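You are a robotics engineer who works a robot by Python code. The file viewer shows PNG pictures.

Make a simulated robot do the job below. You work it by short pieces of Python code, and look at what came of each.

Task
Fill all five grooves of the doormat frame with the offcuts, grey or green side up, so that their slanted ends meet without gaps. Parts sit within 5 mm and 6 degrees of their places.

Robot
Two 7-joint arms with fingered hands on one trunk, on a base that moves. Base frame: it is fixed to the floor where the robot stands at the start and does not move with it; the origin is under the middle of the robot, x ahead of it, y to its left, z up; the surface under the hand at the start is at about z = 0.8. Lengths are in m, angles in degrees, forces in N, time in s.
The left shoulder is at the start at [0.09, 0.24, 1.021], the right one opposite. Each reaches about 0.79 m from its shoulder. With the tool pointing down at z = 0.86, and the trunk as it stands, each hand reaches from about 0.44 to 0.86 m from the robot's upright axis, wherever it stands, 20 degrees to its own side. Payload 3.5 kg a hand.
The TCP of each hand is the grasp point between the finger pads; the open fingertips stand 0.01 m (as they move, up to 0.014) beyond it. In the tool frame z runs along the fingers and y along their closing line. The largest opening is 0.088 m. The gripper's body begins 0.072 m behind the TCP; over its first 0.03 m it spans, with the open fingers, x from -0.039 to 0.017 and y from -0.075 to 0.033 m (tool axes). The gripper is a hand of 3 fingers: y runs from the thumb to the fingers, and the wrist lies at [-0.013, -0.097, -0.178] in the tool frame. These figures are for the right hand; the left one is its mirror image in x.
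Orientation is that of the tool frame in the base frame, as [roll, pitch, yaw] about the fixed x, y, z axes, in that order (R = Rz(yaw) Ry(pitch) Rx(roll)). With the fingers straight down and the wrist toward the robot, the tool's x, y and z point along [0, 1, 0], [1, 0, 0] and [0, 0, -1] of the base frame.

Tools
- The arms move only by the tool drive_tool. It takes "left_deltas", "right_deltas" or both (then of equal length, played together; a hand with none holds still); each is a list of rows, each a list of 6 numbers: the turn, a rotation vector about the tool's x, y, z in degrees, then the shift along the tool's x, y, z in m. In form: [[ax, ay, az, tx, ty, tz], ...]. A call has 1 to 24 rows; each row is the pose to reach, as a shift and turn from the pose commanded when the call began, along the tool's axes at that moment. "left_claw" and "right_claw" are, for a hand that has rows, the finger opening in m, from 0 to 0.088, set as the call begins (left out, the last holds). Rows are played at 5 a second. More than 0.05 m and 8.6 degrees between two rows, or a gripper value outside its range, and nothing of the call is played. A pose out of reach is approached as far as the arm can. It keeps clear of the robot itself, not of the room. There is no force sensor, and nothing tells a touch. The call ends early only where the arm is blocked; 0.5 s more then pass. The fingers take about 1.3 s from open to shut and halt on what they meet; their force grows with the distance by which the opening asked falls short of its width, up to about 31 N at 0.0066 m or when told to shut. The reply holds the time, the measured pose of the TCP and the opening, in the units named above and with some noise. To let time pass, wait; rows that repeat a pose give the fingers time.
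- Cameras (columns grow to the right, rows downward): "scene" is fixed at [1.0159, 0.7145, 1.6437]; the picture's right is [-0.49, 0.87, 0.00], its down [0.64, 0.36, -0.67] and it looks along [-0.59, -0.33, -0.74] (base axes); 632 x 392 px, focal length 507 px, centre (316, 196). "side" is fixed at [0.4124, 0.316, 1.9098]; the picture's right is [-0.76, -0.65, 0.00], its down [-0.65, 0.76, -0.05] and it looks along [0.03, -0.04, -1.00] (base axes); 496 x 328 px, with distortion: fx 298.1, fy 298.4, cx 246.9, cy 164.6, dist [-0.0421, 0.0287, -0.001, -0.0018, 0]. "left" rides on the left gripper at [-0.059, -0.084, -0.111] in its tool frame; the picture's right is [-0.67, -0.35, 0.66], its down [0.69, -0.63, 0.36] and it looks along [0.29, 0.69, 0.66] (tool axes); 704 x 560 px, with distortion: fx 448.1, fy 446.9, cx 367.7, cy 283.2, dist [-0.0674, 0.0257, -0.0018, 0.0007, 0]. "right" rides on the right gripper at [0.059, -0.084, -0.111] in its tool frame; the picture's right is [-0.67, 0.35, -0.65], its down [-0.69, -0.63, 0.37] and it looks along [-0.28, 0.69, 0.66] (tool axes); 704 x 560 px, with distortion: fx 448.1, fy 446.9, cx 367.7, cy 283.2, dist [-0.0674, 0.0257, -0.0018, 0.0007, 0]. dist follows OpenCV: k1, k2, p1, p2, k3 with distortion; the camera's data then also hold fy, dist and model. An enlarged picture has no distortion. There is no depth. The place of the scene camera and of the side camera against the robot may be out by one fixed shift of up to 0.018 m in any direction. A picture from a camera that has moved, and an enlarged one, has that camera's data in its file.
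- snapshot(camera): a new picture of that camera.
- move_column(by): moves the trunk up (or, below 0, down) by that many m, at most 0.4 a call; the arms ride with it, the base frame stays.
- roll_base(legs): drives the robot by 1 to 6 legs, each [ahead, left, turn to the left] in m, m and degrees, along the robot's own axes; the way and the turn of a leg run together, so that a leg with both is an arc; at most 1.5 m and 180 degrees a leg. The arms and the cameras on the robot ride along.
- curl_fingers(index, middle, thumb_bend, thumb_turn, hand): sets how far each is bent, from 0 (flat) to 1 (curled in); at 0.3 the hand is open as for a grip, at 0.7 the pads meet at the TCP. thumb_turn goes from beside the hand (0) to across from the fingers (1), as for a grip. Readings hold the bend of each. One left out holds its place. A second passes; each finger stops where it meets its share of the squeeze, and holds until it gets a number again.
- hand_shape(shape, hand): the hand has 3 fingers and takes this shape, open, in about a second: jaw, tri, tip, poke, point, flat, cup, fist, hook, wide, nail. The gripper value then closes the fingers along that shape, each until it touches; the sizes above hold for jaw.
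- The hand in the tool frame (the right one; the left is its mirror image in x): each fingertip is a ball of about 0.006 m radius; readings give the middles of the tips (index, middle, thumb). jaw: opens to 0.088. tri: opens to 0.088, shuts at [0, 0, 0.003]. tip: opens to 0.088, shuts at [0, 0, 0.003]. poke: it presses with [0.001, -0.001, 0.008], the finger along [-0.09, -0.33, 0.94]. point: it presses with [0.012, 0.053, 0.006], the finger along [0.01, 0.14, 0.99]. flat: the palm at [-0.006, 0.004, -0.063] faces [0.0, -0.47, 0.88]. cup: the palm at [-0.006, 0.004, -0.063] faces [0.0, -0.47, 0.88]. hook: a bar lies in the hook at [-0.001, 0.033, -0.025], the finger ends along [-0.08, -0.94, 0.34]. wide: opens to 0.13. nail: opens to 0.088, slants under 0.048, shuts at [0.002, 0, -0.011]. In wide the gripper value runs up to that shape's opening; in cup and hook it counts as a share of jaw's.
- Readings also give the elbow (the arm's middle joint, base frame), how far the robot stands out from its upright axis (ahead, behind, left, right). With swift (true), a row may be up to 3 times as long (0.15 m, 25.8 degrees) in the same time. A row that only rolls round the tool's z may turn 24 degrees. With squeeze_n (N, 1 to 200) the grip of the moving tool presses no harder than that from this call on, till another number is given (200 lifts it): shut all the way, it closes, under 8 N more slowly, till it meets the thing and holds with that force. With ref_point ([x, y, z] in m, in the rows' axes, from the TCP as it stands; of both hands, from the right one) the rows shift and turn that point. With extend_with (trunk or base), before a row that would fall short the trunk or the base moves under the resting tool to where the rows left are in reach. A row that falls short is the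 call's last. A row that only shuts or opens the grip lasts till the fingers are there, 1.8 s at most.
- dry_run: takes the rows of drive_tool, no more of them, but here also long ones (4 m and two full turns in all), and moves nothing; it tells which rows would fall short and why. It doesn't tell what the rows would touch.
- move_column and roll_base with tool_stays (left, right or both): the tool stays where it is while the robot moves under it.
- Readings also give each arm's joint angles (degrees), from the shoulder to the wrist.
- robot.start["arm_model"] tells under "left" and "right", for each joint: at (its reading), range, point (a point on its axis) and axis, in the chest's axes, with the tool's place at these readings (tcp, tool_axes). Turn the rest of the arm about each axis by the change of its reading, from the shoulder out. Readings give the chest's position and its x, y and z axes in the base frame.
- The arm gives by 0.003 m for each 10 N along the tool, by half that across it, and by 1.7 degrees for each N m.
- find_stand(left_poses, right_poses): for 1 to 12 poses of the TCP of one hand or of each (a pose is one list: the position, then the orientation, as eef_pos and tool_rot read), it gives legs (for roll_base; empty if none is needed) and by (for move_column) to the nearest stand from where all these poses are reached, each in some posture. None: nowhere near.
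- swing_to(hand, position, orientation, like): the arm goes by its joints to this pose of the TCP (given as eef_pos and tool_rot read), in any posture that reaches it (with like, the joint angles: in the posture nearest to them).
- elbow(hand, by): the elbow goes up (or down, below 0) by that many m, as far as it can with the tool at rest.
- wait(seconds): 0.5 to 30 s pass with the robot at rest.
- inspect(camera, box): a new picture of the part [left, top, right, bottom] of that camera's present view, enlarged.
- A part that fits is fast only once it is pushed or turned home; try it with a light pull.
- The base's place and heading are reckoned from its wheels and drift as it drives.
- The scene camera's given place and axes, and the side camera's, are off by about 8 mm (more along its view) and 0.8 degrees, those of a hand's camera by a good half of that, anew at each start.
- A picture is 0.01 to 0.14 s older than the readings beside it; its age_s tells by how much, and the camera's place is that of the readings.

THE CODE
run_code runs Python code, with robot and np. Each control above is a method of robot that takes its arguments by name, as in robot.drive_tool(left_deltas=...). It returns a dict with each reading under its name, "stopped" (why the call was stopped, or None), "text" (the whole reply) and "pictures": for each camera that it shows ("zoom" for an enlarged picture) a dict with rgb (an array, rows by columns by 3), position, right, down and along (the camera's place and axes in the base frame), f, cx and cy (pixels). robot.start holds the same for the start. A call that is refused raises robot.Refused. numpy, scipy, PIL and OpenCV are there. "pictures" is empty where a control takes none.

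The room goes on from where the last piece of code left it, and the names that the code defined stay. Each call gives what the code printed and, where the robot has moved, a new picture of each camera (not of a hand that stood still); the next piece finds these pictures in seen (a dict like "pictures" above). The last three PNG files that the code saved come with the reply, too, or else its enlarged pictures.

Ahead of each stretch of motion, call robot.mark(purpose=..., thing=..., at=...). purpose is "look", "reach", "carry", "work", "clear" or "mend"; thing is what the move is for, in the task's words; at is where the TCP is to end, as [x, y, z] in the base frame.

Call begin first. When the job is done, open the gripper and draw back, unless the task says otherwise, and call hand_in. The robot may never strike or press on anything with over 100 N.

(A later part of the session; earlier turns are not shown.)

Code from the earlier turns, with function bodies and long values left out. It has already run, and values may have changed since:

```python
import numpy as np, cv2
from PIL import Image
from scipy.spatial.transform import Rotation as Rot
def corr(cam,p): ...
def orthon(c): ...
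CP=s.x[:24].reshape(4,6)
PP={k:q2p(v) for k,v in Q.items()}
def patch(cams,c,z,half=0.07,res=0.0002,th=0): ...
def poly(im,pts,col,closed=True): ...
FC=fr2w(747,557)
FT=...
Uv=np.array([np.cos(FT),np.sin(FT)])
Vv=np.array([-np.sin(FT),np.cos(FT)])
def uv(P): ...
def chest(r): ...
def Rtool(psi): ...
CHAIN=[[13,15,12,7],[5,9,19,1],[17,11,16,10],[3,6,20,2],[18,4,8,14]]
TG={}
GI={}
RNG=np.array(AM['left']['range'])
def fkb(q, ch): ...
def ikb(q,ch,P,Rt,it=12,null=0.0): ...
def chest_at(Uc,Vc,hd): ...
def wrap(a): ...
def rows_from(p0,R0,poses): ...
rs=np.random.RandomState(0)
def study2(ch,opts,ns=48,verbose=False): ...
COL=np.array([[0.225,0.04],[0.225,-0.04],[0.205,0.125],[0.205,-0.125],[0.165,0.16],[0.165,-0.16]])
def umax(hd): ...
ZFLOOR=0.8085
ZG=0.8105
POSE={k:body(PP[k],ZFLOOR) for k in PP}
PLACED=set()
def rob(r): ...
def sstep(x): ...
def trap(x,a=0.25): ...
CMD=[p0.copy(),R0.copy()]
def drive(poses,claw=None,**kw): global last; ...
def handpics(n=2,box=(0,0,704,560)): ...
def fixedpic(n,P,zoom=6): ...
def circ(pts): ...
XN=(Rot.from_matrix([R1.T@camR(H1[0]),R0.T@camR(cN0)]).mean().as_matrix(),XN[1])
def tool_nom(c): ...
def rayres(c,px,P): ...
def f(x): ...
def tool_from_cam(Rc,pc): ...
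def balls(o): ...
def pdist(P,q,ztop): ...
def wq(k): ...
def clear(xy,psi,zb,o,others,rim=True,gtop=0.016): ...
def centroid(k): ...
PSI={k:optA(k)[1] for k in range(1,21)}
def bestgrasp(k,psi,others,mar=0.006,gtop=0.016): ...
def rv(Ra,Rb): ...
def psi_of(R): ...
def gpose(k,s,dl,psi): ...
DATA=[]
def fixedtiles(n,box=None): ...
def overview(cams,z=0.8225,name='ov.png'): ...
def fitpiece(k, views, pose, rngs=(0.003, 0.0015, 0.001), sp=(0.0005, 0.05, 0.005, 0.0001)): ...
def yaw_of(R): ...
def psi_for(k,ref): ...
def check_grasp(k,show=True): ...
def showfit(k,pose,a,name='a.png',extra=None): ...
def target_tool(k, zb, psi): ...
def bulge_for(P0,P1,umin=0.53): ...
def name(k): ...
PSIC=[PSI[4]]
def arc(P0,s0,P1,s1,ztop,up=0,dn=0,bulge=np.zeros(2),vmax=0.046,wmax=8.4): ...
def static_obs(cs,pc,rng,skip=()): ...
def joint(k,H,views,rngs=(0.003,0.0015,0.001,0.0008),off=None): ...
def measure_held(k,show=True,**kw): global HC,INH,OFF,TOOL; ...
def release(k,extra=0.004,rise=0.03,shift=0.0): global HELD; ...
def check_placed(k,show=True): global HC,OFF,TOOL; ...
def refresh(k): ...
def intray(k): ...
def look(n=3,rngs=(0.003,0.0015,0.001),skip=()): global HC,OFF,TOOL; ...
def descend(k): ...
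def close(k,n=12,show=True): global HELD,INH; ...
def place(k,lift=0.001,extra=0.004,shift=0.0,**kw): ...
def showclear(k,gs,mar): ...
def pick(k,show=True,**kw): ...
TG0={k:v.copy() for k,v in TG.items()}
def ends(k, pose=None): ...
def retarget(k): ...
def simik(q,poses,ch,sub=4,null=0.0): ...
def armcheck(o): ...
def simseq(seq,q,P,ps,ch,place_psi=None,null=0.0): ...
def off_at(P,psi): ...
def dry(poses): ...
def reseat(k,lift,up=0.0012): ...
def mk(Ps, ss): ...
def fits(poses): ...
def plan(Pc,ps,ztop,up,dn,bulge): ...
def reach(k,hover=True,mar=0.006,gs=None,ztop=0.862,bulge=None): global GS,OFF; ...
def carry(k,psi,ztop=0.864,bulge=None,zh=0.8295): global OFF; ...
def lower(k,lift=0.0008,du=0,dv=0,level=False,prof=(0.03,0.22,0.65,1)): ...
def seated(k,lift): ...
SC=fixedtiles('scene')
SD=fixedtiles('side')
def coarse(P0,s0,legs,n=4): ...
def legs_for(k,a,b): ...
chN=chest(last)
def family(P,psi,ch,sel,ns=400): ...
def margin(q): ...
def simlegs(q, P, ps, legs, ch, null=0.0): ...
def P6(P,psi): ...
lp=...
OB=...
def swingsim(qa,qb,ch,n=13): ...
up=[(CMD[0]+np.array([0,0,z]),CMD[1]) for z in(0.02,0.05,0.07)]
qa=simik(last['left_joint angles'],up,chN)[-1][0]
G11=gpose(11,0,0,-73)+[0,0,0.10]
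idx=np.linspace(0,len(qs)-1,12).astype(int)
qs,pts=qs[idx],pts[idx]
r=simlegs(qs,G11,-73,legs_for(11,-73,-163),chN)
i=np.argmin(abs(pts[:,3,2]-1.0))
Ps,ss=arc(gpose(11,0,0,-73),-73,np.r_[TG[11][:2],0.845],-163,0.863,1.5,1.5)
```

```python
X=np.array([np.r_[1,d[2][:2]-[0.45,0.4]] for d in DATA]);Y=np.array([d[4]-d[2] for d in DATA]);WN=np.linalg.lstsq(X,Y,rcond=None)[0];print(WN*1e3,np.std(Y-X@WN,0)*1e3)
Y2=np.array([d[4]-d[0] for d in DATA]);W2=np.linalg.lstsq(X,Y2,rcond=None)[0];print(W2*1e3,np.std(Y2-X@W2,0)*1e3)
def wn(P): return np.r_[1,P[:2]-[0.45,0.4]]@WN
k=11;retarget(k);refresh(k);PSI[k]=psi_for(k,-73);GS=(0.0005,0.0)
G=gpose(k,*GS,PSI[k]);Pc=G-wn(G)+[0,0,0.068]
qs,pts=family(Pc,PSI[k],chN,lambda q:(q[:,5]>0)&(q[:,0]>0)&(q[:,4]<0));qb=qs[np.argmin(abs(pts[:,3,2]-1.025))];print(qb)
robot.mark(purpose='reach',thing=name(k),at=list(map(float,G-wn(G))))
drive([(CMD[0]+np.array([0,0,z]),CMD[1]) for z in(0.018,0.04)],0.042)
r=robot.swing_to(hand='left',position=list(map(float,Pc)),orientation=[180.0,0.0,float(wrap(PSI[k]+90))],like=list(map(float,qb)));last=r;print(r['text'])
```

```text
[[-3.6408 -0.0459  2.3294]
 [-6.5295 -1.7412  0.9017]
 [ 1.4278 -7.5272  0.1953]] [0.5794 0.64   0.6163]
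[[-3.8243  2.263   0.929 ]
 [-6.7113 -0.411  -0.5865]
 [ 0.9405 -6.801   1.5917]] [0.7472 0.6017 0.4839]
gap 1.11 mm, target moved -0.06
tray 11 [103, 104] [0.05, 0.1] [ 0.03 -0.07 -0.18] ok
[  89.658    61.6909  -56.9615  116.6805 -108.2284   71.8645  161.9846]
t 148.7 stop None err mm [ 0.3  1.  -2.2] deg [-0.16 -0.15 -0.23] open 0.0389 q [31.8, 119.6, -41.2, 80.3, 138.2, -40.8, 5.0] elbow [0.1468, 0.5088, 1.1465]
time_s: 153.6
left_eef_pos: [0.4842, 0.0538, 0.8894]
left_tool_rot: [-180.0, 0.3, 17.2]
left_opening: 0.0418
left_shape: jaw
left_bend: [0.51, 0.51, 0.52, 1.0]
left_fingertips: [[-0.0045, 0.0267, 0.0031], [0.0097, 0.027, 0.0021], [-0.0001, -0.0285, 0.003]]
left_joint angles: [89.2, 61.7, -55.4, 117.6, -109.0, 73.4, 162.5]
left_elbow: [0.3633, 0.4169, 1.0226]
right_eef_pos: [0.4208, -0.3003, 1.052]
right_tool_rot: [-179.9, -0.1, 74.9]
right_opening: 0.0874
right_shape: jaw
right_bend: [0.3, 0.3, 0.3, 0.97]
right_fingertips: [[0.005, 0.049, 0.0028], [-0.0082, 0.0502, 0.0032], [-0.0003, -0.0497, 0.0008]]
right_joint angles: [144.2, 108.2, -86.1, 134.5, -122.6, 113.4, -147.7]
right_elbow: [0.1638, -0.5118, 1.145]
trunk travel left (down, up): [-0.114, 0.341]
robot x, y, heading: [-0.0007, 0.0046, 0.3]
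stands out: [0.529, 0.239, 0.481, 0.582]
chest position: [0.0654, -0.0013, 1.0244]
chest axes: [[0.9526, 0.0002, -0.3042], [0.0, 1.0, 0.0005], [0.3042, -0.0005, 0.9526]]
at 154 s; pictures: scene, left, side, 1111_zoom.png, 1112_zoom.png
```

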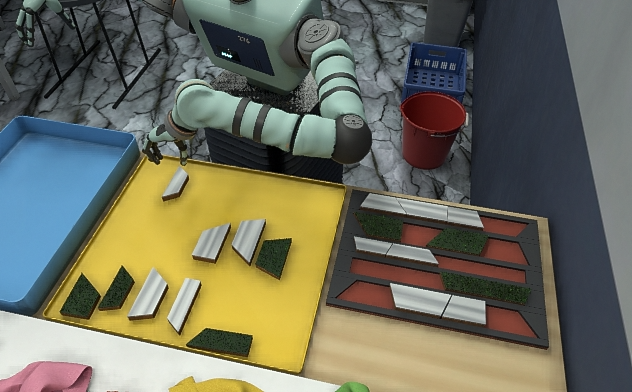

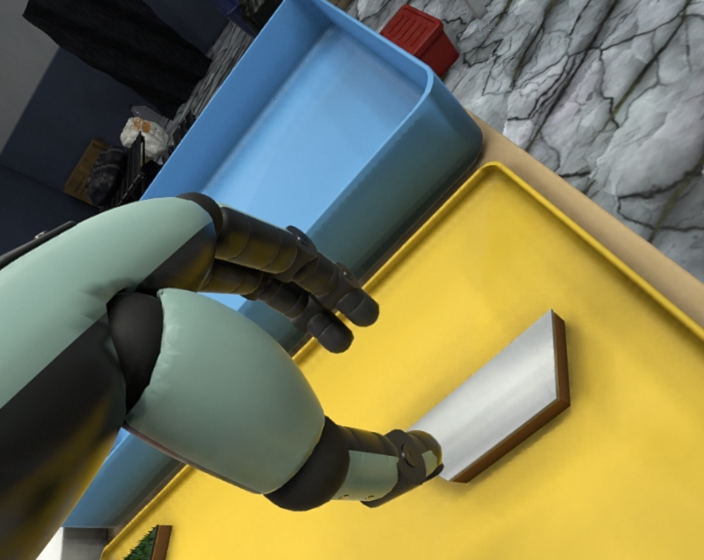

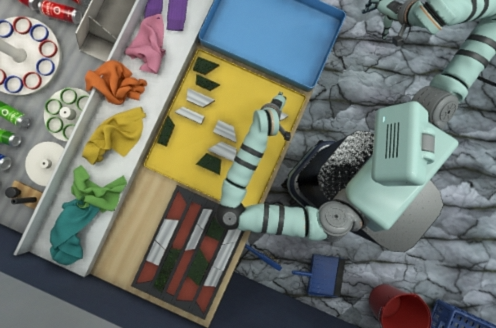

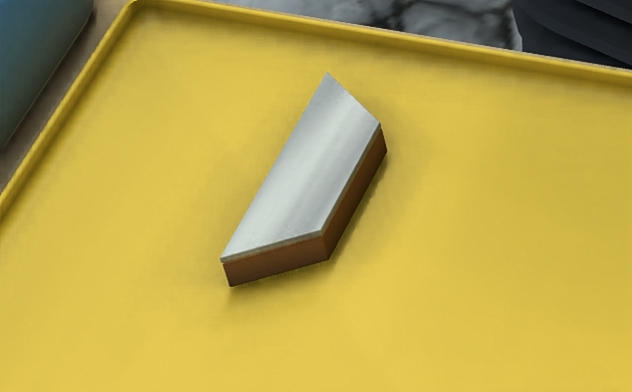

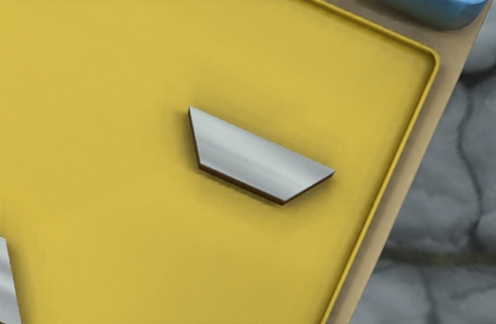

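```python
CMD[0],CMD[1]=Pc.copy(),Rtool(PSI[11]);PSIC[0]=PSI[11]
sh=(W2[0]-WN[0]);DATA=[(d[0]+sh,)+d[1:] for d in DATA];OFF=wn(G)
look()
def survey(ks=None,name='ov.png'):
    global SC,SD
    SC=fixedtiles('scene',(320,180,560,360));SD=fixedtiles('side',(125,175,260,322))
    for k in (ks or sorted(PLACED,key=lambda k:(GI[k],CHAIN[GI[k]].index(k)))):
        flat=(Rot.from_euler('z',yaw_of(POSE[k][0]),degrees=True).as_matrix(),np.r_[POSE[k][1][:2],ZG])
        p6,i6=fitpiece(k,[SC,SD],flat,(0.002,0.001),sp=(0.03,0.03,0.003,0.002))
        pose,info=fitpiece(k,[SC,SD],flat,(0.002,0.001))
        if sum(info['n'])>30: POSE[k]=pose
        print(GI[k],k,info['n'],info['mad'],'off U,V',np.round(uv(pose[1]-np.r_[TG0[k][:2],0])*1e3,2),'yaw',round(wrap(yaw_of(pose[0])-np.degrees(TG0[k][2])),2),'| free fit z',round((p6[1][2]-ZG)*1e3,1),'tilt',i6['d'][:2])
    im,tp=patch(SC,FC,0.8245,0.22,0.0003,FT)
    for k in PLACED: poly(im,tp(wq(k)),(255,0,255))
    Image.fromarray(im[190:-190]).save(name)
survey();retarget(11)
L=[(G-OFF,PSI[11])]+coarse(G-OFF,PSI[11],[(np.r_[TG[11][:2],0.827]-wn(TG[11][:2]),-163)],16)
print(robot.dry_run(left_deltas=rows_from(*CMD,[(p,Rtool(s)) for p,s in L]))['text'])
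```

```text
loc {'n': 75, 'mad': 0.021, 'd': array([ 0.11, -0.19,  0.09, -0.73,  0.23, -0.4 ]), 'sd': array([0.37, 0.71, 0.87])} OFF [-4.63  3.06  2.03] [-0.03  0.19  0.38]
0 15 [107, 107] [0.04, 0.16] off U,V [ 0.05 -0.64] yaw 0.69 | free fit z 0.3 tilt [-0.08  0.04]
0 12 [139, 139] [0.04, 0.17] off U,V [-0.16 -2.19] yaw -0.26 | free fit z 0.2 tilt [0.25 0.11]
1 5 [69, 6] [0.13, 0.37] off U,V [0.6  0.37] yaw -0.17 | free fit z -0.0 tilt [-0.03  1.1 ]
1 9 [87, 1] [0.06, 0.38] off U,V [-0.43 -0.72] yaw -0.05 | free fit z 0.1 tilt [-0.65  0.71]
2 16 [112, 112] [0.07, 0.17] off U,V [-0.07 -0.23] yaw 0.15 | free fit z 0.3 tilt [-0.14  0.52]
2 10 [89, 89] [0.12, 0.2] off U,V [ 0.1  -0.91] yaw 0.17 | free fit z 0.3 tilt [-0.03  0.94]
3 6 [125, 19] [0.07, 0.18] off U,V [ 0.81 -0.34] yaw -0.05 | free fit z 0.4 tilt [-0.16  0.4 ]
3 2 [58] [0.02] off U,V [-0.31  0.37] yaw 0.04 | free fit z -0.1 tilt [-0.29  0.47]
4 4 [101, 101] [0.08, 0.2] off U,V [0.17 0.17] yaw -0.19 | free fit z 0.2 tilt [-0.13  0.24]
4 8 [134, 134] [0.05, 0.12] off U,V [-0.8   0.35] yaw -0.07 | free fit z -0.0 tilt [-0.05  0.2 ]
4 14 [116, 72] [0.06, 0.17] off U,V [-0.78  0.2 ] yaw -0.07 | free fit z 0.1 tilt [0.24 0.47]
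gap 1.12 mm, target moved -0.07
every row is in reach
left fingertips at the last pose, as now bent (base frame): [[0.351, 0.668, 0.822], [0.355, 0.654, 0.822], [0.405, 0.679, 0.822]]
at 154 s; pictures: scene, side, ov.png
```

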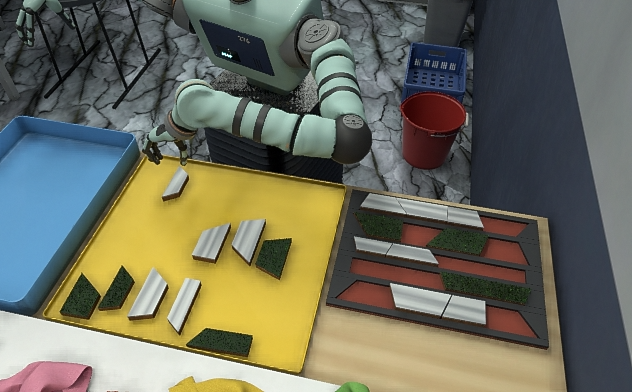

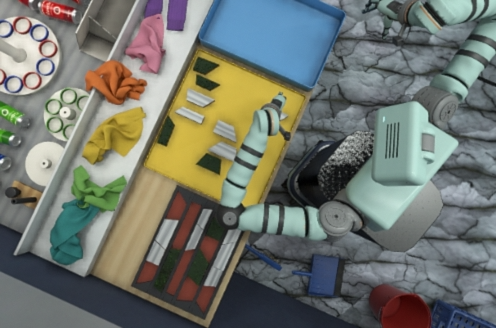

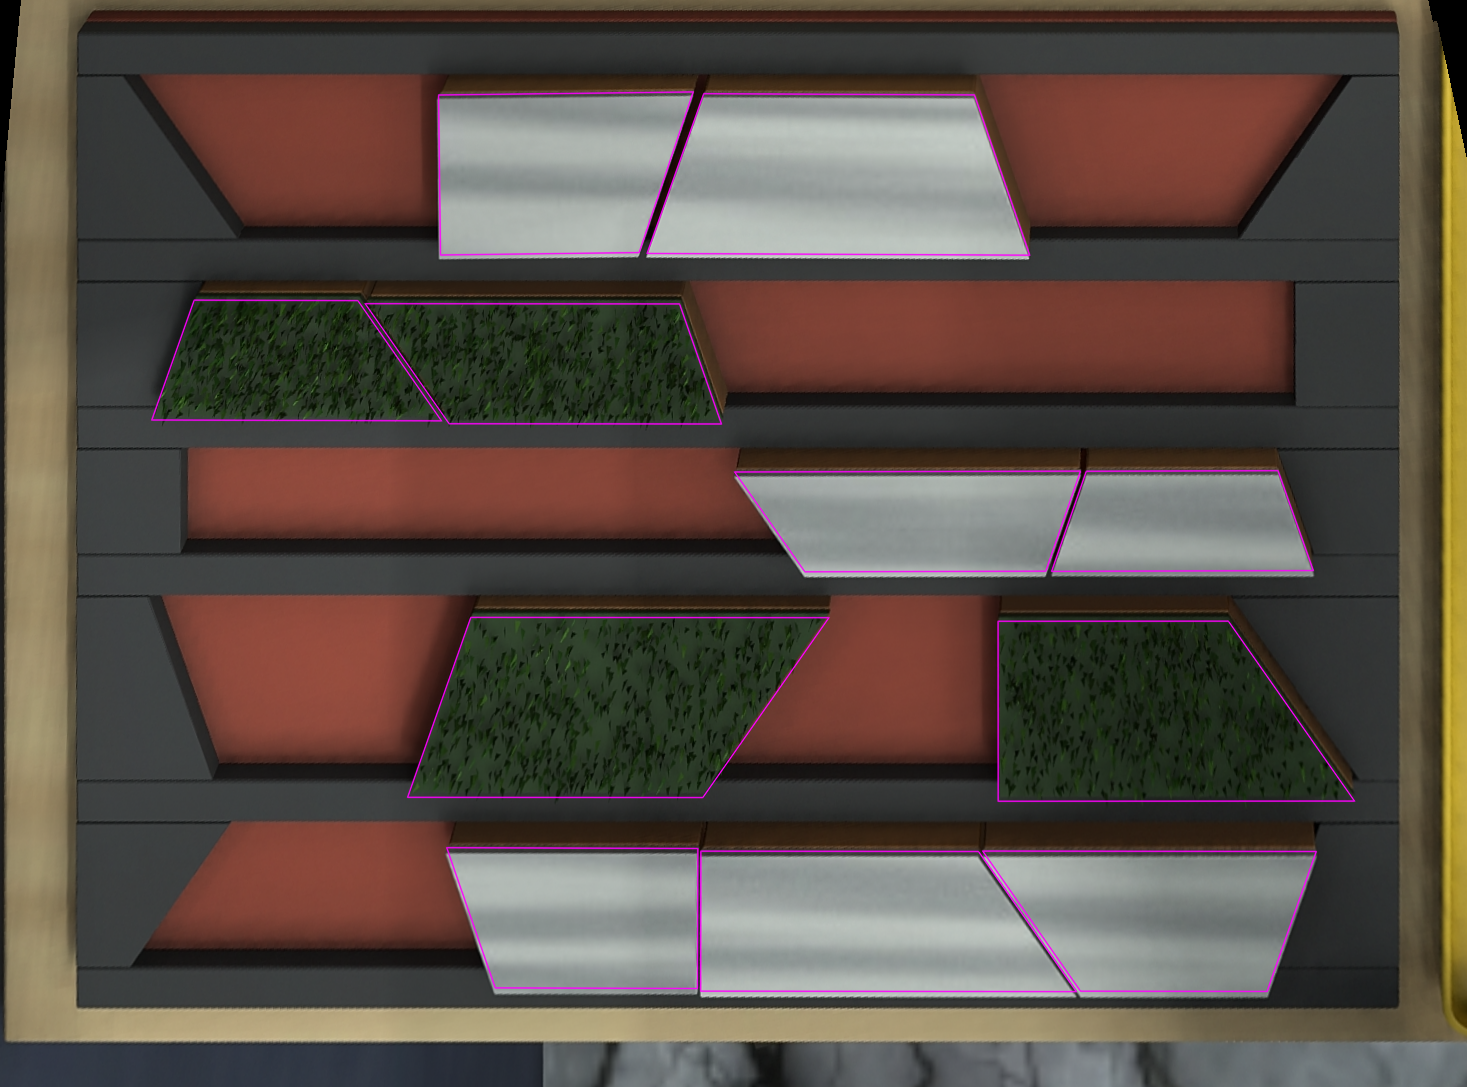

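```python
def descend(k,prof=(0.2,0.7,1)):
    G=gpose(k,GS[0],GS[1]+0.0005,PSI[k]);Pc=G-OFF;P0=CMD[0].copy();ps=psi_for(k,PSI[k])-rv(TOOL[1],CMD[1])[2]
    robot.mark(purpose='reach',thing=name(k),at=list(map(float,Pc)))
    drive([(np.r_[Pc[:2],P0[2]+(Pc-P0)[2]*b],Rtool(ps)) for b in prof]);PSIC[0]=ps
k=11;descend(k,(0.15,0.5,0.85,1));look();pose,info=check_grasp(k);POSE[k]=pose
l=TOOL[1].T@(pose[1]-TOOL[0])
if abs(l[2]-0.016)<0.0013 and close(k) and carry(k,-163): measure_held(k)
```

```text
t 154.8 stop None err mm [-0.4 -0.4 -1.4] deg [0.01 0.32 0.05] open 0.0418 q [81.6, 59.2, -59.0, 117.4, -115.4, 67.2, 163.0] elbow [0.3607, 0.4152, 0.9854]
loc {'n': 45, 'mad': 0.008, 'd': array([-0.02, -0.01,  0.02,  0.03, -0.36,  0.09]), 'sd': array([0.57, 0.51, 0.83])} OFF [-4.55  2.68  2.17] [-0.04  0.41  0.18]
piece 11 {'n': [84, 44, 70], 'mad': [0.07, 0.09, 0.01], 'd': array([ 0.  , -0.  , -0.02,  0.01, -0.01, -0.  ]), 'sd': array([0.03, 0.03, 0.08, 0.08, 0.07, 0.08])}
  piece in tool mm [-0.3 -0.9 16.1] yaw off 0.17
t 156.3 stop None err mm [-0.4 -0.3 -1.3] deg [0.01 0.32 0.05] open 0.0269 q [81.6, 59.2, -59.0, 117.4, -115.4, 67.3, 163.0] elbow [0.3607, 0.4152, 0.9854]
[[-0.0049, 0.0193, 0.0024], [0.0098, 0.0188, 0.003], [0.0005, -0.0188, 0.0019]]
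held {'n': [9, 59, 70, 48], 'mad': [0.34, 0.02, 0.07, 0.1], 'slip': array([ 1.01,  0.18, -1.36,  0.1 ,  0.58,  0.01]), 'sd': array([0.16, 0.2 , 0.29])} 
  OFF [-4.58  2.84  2.25] [ 0.01 -0.04  0.17]
  to target: U,V mm [ 79.4  617.71] z 0.8086 rot [ -0.58   1.11 -91.17] in hand [-0.2 -0.  16.1]
21 {} every row is in reach {'err': np.float64(0.0), 'elbow_over_table': 0.992, 'maxV': 0.517, 'q': [86, 90, -95, 39, -135, 151, -84], 'elz': 1.061}
t 162.0 stop None err mm [ 0.8  0.  -1.1] deg [0.07 0.12 0.15] open 0.0267 q [90.2, 91.3, -101.2, 42.2, -129.7, 148.0, -79.4] elbow [0.2502, 0.5065, 1.0737]
held {'n': [321, 42, 40, 30], 'mad': [0.08, 0.03, 0.1, 0.19], 'slip': array([ 0.16,  0.38,  1.76, -0.05, -0.53,  0.39]), 'sd': array([0.26, 0.25, 0.35])} 
  OFF [-3.05 -2.45  2.44] [0.22 0.31 0.2 ]
  to target: U,V mm [-0.11  0.33] z 0.8289 rot [0.43 1.01 1.55] in hand [-0.3 -0.6 16.5]
at 162 s; pictures: scene, left, side, a.png
```

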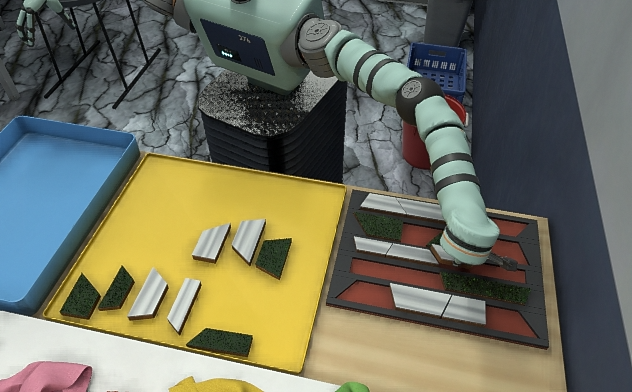

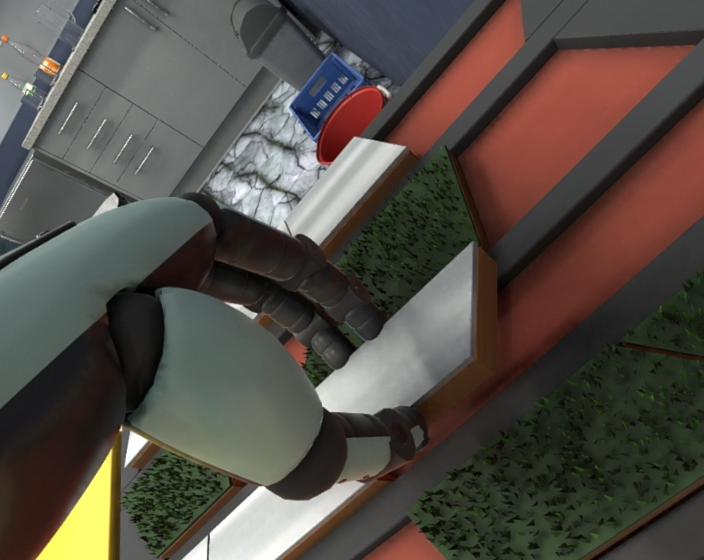

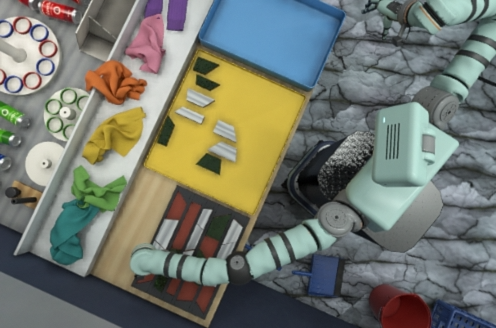

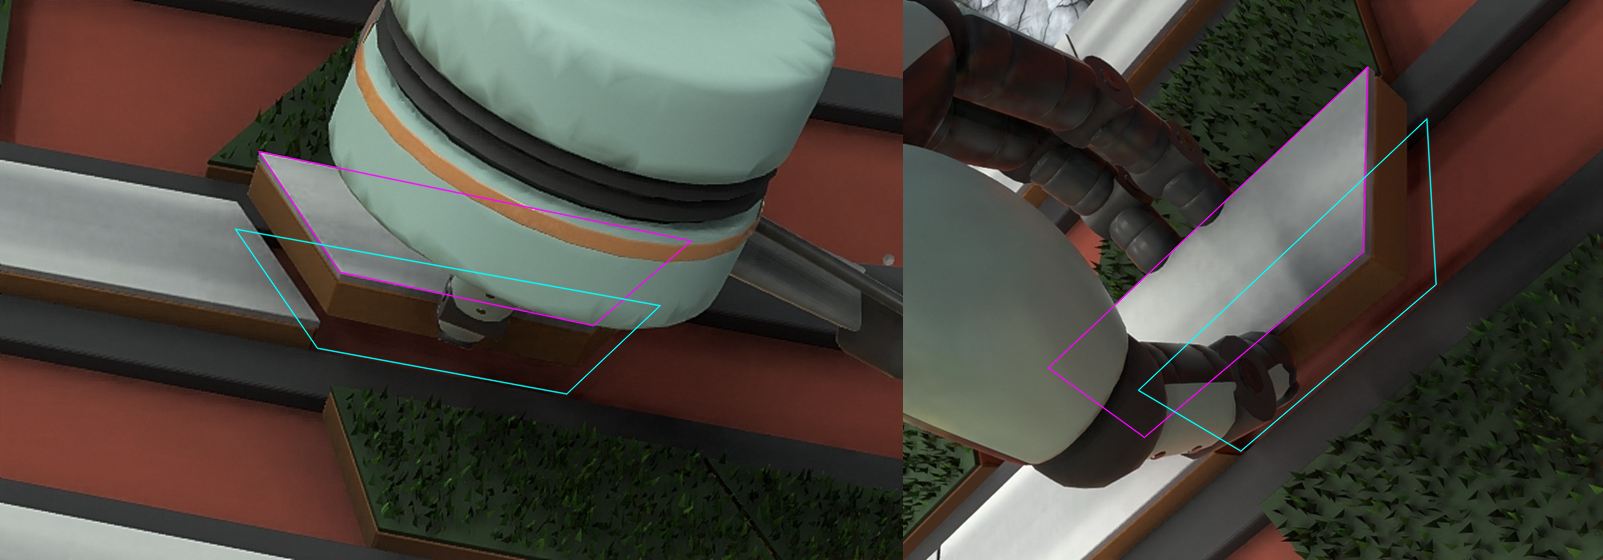

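```python
lower(11,0.003);measure_held(11);print(last['left_fingertips'])
hb=robot.inspect(camera='left',box=[290,290,440,410])['pictures']['zoom'];Image.fromarray(hb['rgb']).save('b.png')
```

```text
t 163.3 stop None err mm [-0.1 -0.7 -0.6] deg [0.1  0.03 0.1 ] open 0.0267 q [86.1, 90.4, -98.3, 41.3, -126.2, 144.8, -75.7] elbow [0.251, 0.507, 1.056]
held {'n': [298, 50, 39, 32], 'mad': [0.08, 0.04, 0.07, 0.29], 'slip': array([ 0.13, -0.21,  0.14, -0.14, -0.06, -0.02]), 'sd': array([0.22, 0.23, 0.29])} 
  OFF [-3.17 -1.84  2.13] [ 0.43 -0.02 -0.01]
  to target: U,V mm [-0.23 -0.79] z 0.8132 rot [-0.03  1.4   0.35] in hand [-0.4 -0.6 16.5]
[[-0.0056, 0.0186, 0.0036], [0.0098, 0.0188, 0.003], [0.0005, -0.0188, 0.0019]]
at 163 s; pictures: scene, left, side, a.png, b.png
```

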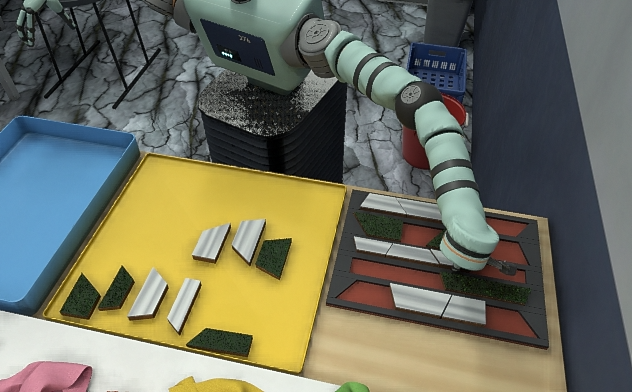

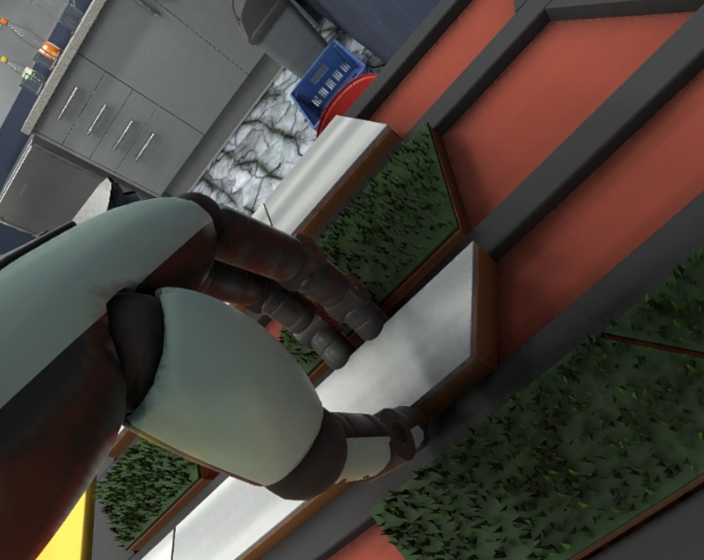

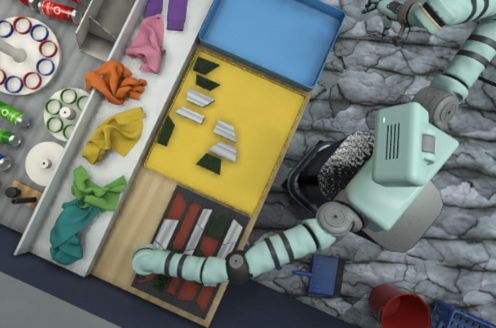

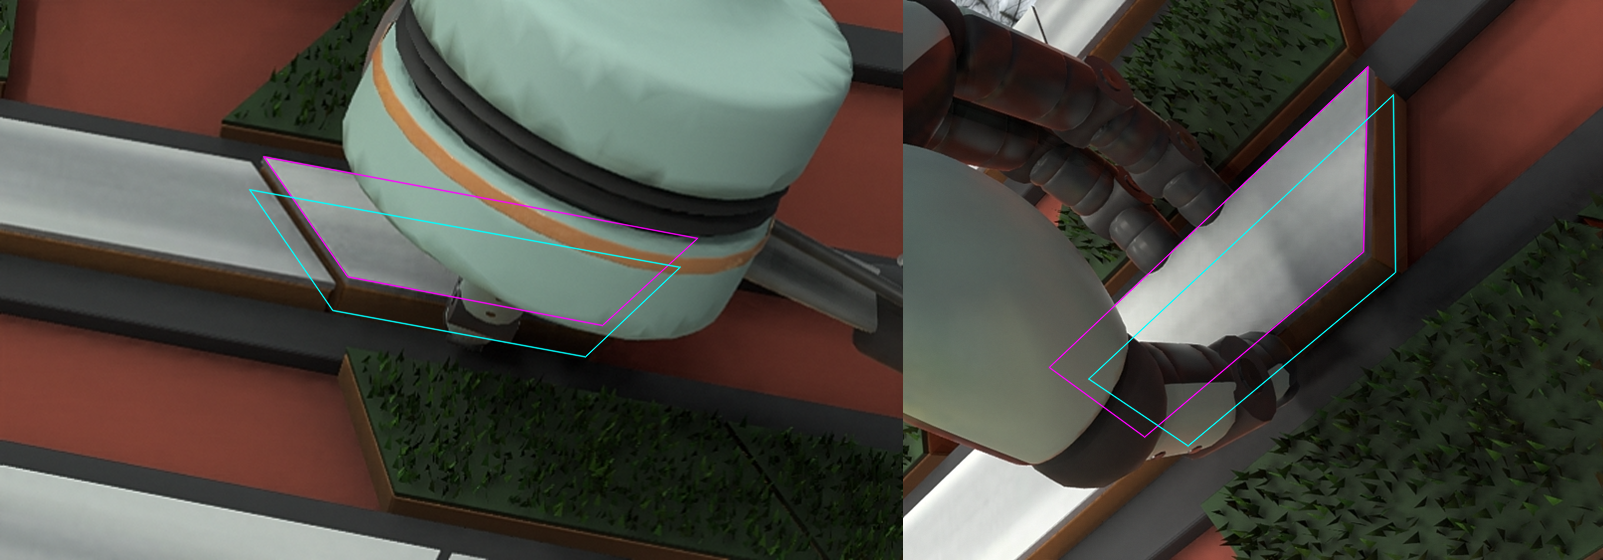

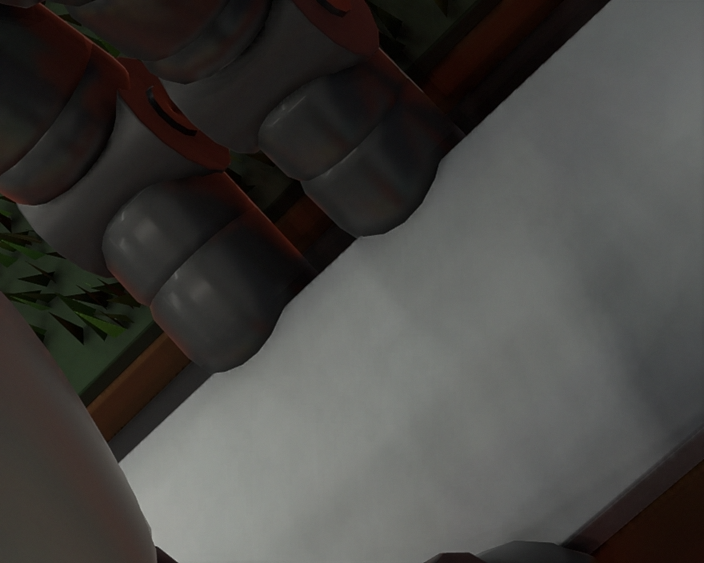

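```python
release(11,0.003);check_placed(11);check_placed(6,False);check_placed(9,False)
STB=(0.121,0.06,0);DB=np.r_[STB[0]*Uv+STB[1]*Vv,0];print(DB)
PL={7:-163,1:197,20:-163,17:-163,3:-163,18:-163,13:-163,19:17}
def tocur(P): return np.asarray(P)-wn(np.asarray(P))-DB
for k,a,b in[(7,-73,-163),(1,20,197),(20,-70,-163),(17,-73,-163),(3,-73,-163),(18,-73,-163),(13,-73,-163),(19,-73,17)]:
    s0=PSIC[0]+(360 if k==1 else 0)
    L=coarse(CMD[0],s0,[(tocur(P),s) for P,s in legs_for(k,a,b)],8)
    r=robot.dry_run(left_deltas=rows_from(*CMD,[(p,Rtool(s)) for p,s in L]));o=simik(last['left_joint angles'],[(p,Rtool(s)) for p,s in L],chest(last))
    print(k,r['text'].split('\n')[0][:230],'\n    ',np.round(o[9][0]),round(o[9][2][3,2],2),np.round(o[-1][0]),round(o[-1][2][3,2],2),round(max(x[1] for x in o)*1e3))
for s in(-0.01,0,0.005,0.01,0.015,0.02): print(s,np.round(np.array(clear((POSE[20][1]+POSE[20][0]@np.array([s,0,0]))[:2],PSI[20],ZFLOOR+0.012,0.059,[19],gtop=0.012))*1e3,1))
```

```text
t 165.1 stop None err mm [-0.8 -0.7  0.1] deg [ 0.13 -0.07  0.1 ] open 0.0327 q [93.7, 91.7, -103.9, 41.3, -132.1, 151.5, -82.0] elbow [0.25, 0.5019, 1.0755]
placed 11 [86, 41] [0.02, 0.17] off U,V mm [0.01 0.36] z-floor 0.01 rot [0.09 0.33 0.41] sd [0.41 0.29 0.3  0.18 0.16 0.25]
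   flat fit [0.07 0.28] 0.49
placed 6 [26] [0.01] off U,V mm [ 0.59 -0.65] z-floor 0.06 rot [-0.02 -0.04 -0.18] sd [1.71 1.64 0.8  2.86 1.2  1.94]
   flat fit [ 0.59 -0.66] -0.21
placed 9 [65] [0.01] off U,V mm [-0.57 -0.83] z-floor 0.05 rot [-0.4   0.51  0.14] sd [1.03 0.86 0.64 1.29 0.41 1.78]
   flat fit [-0.36 -0.71] -0.02
[0.0982 0.0927 0.    ]
7 every row is in reach 
     [ 79.  91. -68. 130. -90.  49. 146.] 1.06 [  89.   93.  -86.   86. -110.  135.  -22.] 1.08 0
1 every row is in reach 
     [  99.   72.  -87.   99. -143.   76. -121.] 1.07 [  79.  103.  -77.  102. -104.  128.  -13.] 1.09 0
20 every row is in reach 
     [  95.   19.  -40.   34. -123.   83.  111.] 0.98 [ 33. 130. -53. 117. -81.  99. -17.] 1.19 0
17 every row is in reach 
     [  74.   55.  -41.   81. -109.   85.  117.] 0.95 [  40.  115.  -64.   74. -102.  121.  -56.] 1.12 0
3 every row is in reach 
     [ 77. 100. -71. 124. -73.  49. 123.] 1.08 [  69.  124.  -96.   85. -103.  115.  -53.] 1.14 0
18 every row is in reach 
     [  79.   45.  -44.   75. -114.   84.  121.] 0.95 [ 38. 134. -84.  98. -80.  92. -48.] 1.19 0
13 every row is in reach 
     [ 86.  76. -69. 120. -98.  54. 153.] 1.04 [  80.   85.  -98.   24. -129.  147.  -91.] 1.03 0
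19 every row is in reach 
     [  85.   35.  -45.   65. -118.   83.  122.] 0.95 [ -21.   53.   55.  125. -144.   94.  167.] 0.89 9
-0.01 [ 8.2 -4.8]
0 [ 8.6 -5.3]
0.005 [ 8.8 -5.5]
0.01 [ 9.  -5.8]
0.015 [ 9.2 -5.5]
0.02 [ 9.4 -0.7]
at 165 s; pictures: scene, left, side, p.png
```

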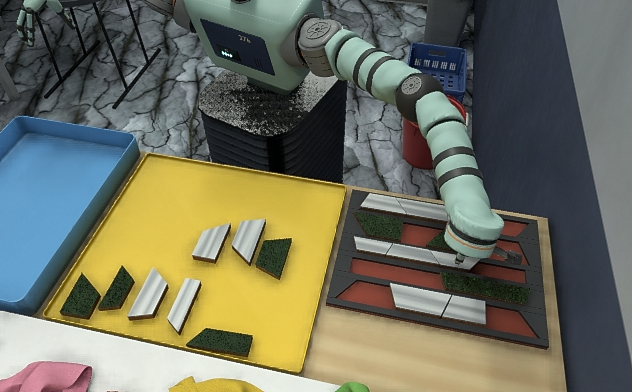

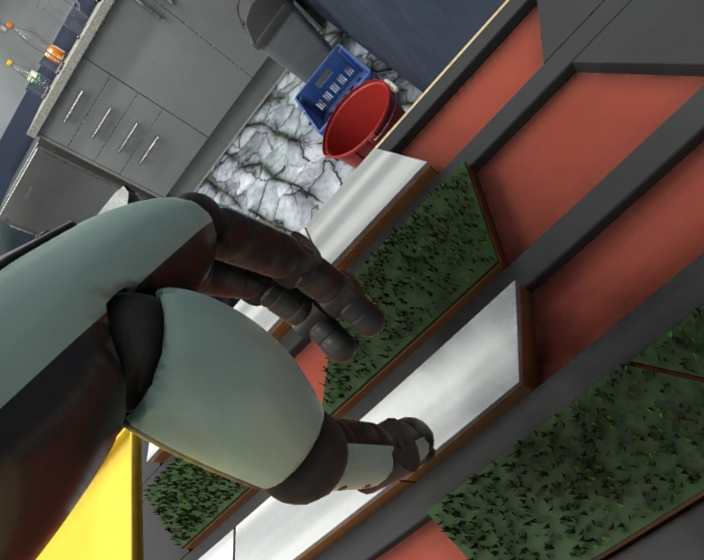

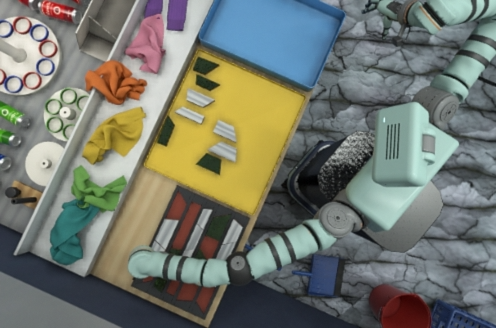

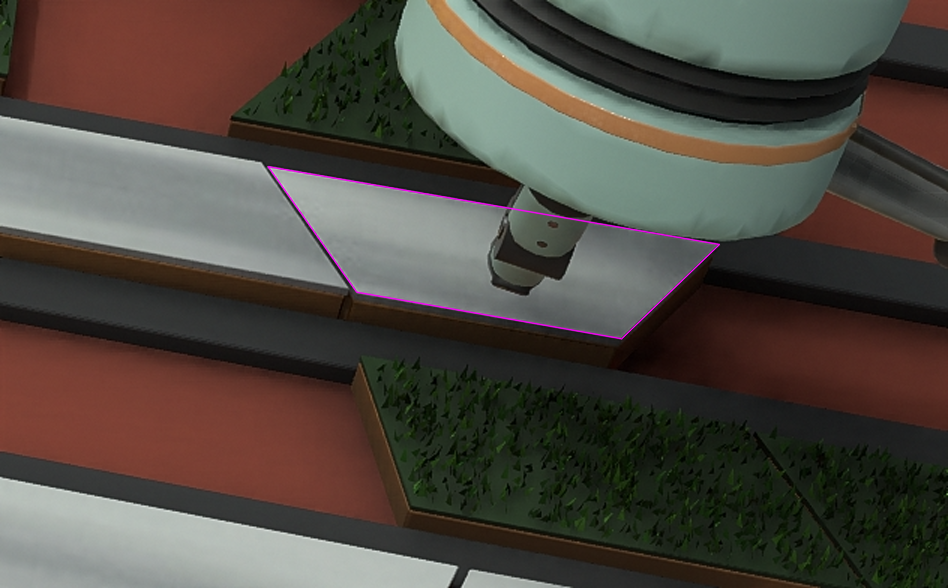

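```python
ca=corr(orthon(robot.inspect(camera='scene',box=[190,70,350,170])['pictures']['zoom']),CP[0]);cb=corr(orthon(robot.inspect(camera='side',box=[275,110,395,225])['pictures']['zoom']),CP[1])
rows=[]
for z in(0.76,0.78):
    row=[]
    for c in(ca,cb):
        im,tp=patch([c],np.array([0.17,0.0]),z,0.2,0.0007,0)
        poly(im,tp(COL[[4,2,0,1,3,5]]),(255,0,0),False);poly(im,tp(np.array([0.378*Uv-0.3*Vv,0.378*Uv+0.3*Vv])-DB[:2]),(0,255,255),False);row.append(im)
    rows.append(np.hstack(row))
Image.fromarray(np.clip(np.vstack(rows)*1.6,0,255).astype(np.uint8)).save('a.png')
```

```text
at 165 s; pictures: a.png
```

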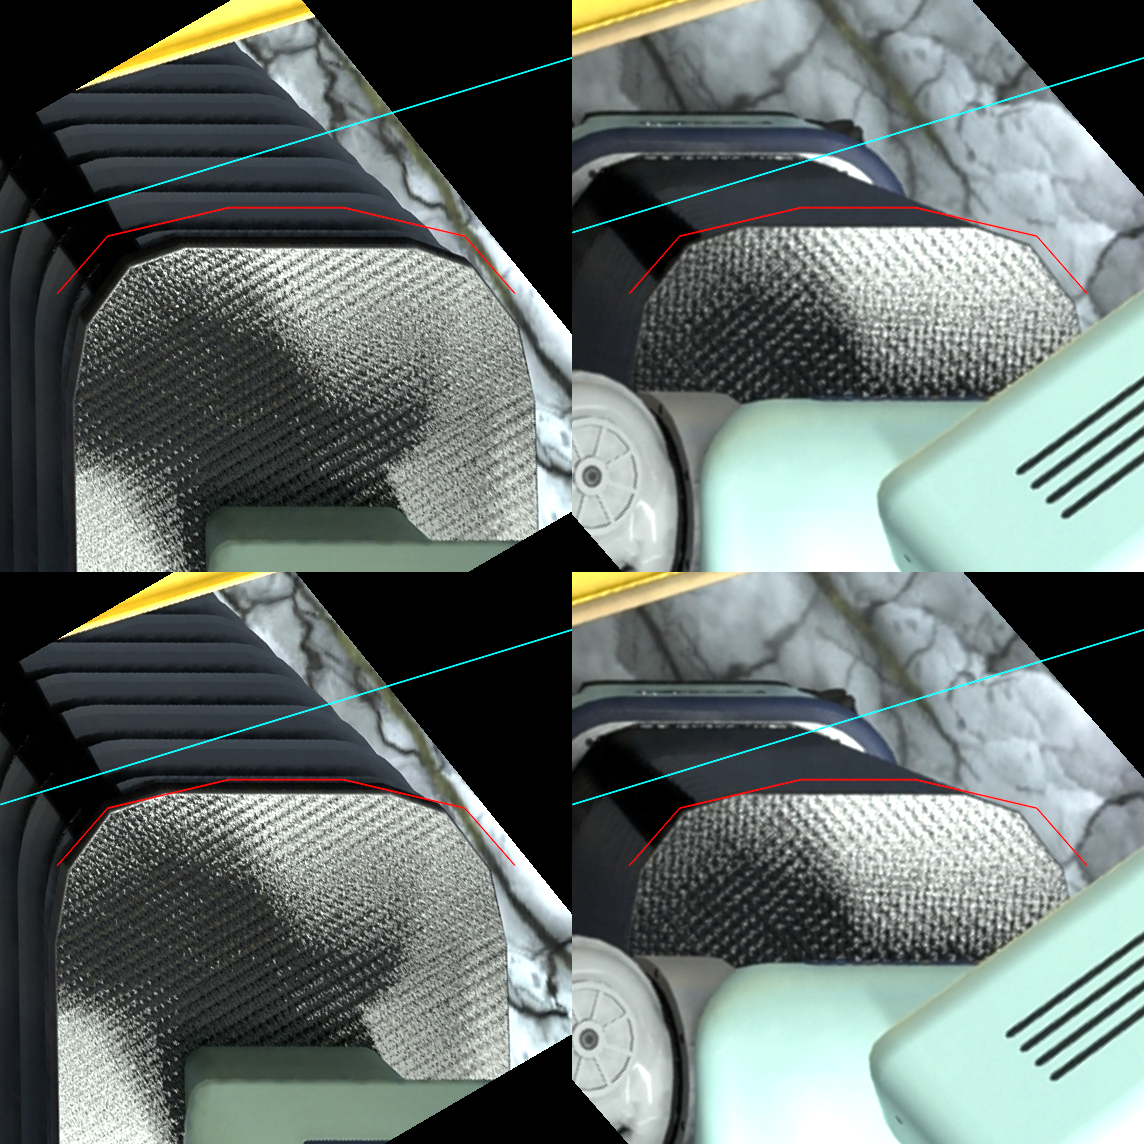

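```python
k=19;refresh(k);retarget(k);PSI[k]=psi_for(k,-73)
s,dl,c=bestgrasp(k,PSI[k],intray(k),0.007);print(s,dl,c);GS=(s,dl)
G=gpose(k,*GS,PSI[k]);Pc=G-wn(G)-DB;Pc[2]=0.868
poses,kw=plan(Pc,PSI[k],0.875,0,0,None);ok,t=dry(poses);print(len(poses),kw,t)
if ok:
    robot.mark(purpose='reach',thing=name(k),at=list(map(float,G-wn(G))))
    drive(poses,PP[k][3]+0.007,**kw);PSIC[0]=PSI[k];before=last
    r=robot.roll_base(legs=[[float(DB[0]),float(DB[1]),0.0]]);last=r;print(r['text'],r['stopped'])
```

```text
tray 19 [109, 66] [0.09, 0.1] [0.03 0.04 0.03] ok
gap 0.96 mm, target moved -0.39
-0.0094 0 (np.float64(0.003796272615510626), np.float64(0.0056794690968378905))
19 {} every row is in reach {'err': np.float64(0.0), 'elbow_over_table': 0.97, 'maxV': 0.514, 'q': [88, 36, -42, 68, -121, 90, 124], 'elz': 0.97}
t 169.9 stop None err mm [-0.6 -1.6 -0.6] deg [ 0.03 -0.1   0.08] open 0.0412 q [98.3, 44.2, -65.8, 70.7, -95.7, 72.2, 130.5] elbow [0.4112, 0.3248, 1.0255]
time_s: 171.8
left_eef_pos: [0.7474, 0.131, 0.8673]
left_tool_rot: [-179.8, -0.2, 17.0]
left_opening: 0.0412
left_shape: jaw
left_bend: [0.51, 0.5, 0.52, 1.0]
left_fingertips: [[-0.0049, 0.0263, 0.0031], [0.0099, 0.028, 0.0035], [0.0002, -0.028, 0.0033]]
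left_joint angles: [98.3, 44.4, -65.8, 70.9, -95.7, 72.2, 130.5]
left_elbow: [0.5139, 0.42, 1.0285]
right_eef_pos: [0.5198, -0.2089, 1.0527]
right_tool_rot: [-179.9, -0.2, 74.7]
right_opening: 0.0874
right_shape: jaw
right_bend: [0.3, 0.3, 0.3, 0.97]
right_fingertips: [[0.005, 0.049, 0.0028], [-0.0082, 0.0502, 0.0032], [-0.0003, -0.0497, 0.0008]]
right_joint angles: [144.0, 108.3, -86.2, 134.7, -122.6, 113.2, -147.5]
right_elbow: [0.2622, -0.4184, 1.1428]
trunk travel left (down, up): [-0.115, 0.34]
robot x, y, heading: [0.1004, 0.0952, -0.6]
stands out: [0.687, 0.254, 0.395, 0.583]
chest position: [0.1649, 0.0927, 1.026]
chest axes: [[0.9531, -0.004, -0.3026], [0.0045, 1.0, 0.0009], [0.3026, -0.0022, 0.9531]] None
at 172 s; pictures: scene, right, left, side, 1216_zoom.png, 1217_zoom.png
```

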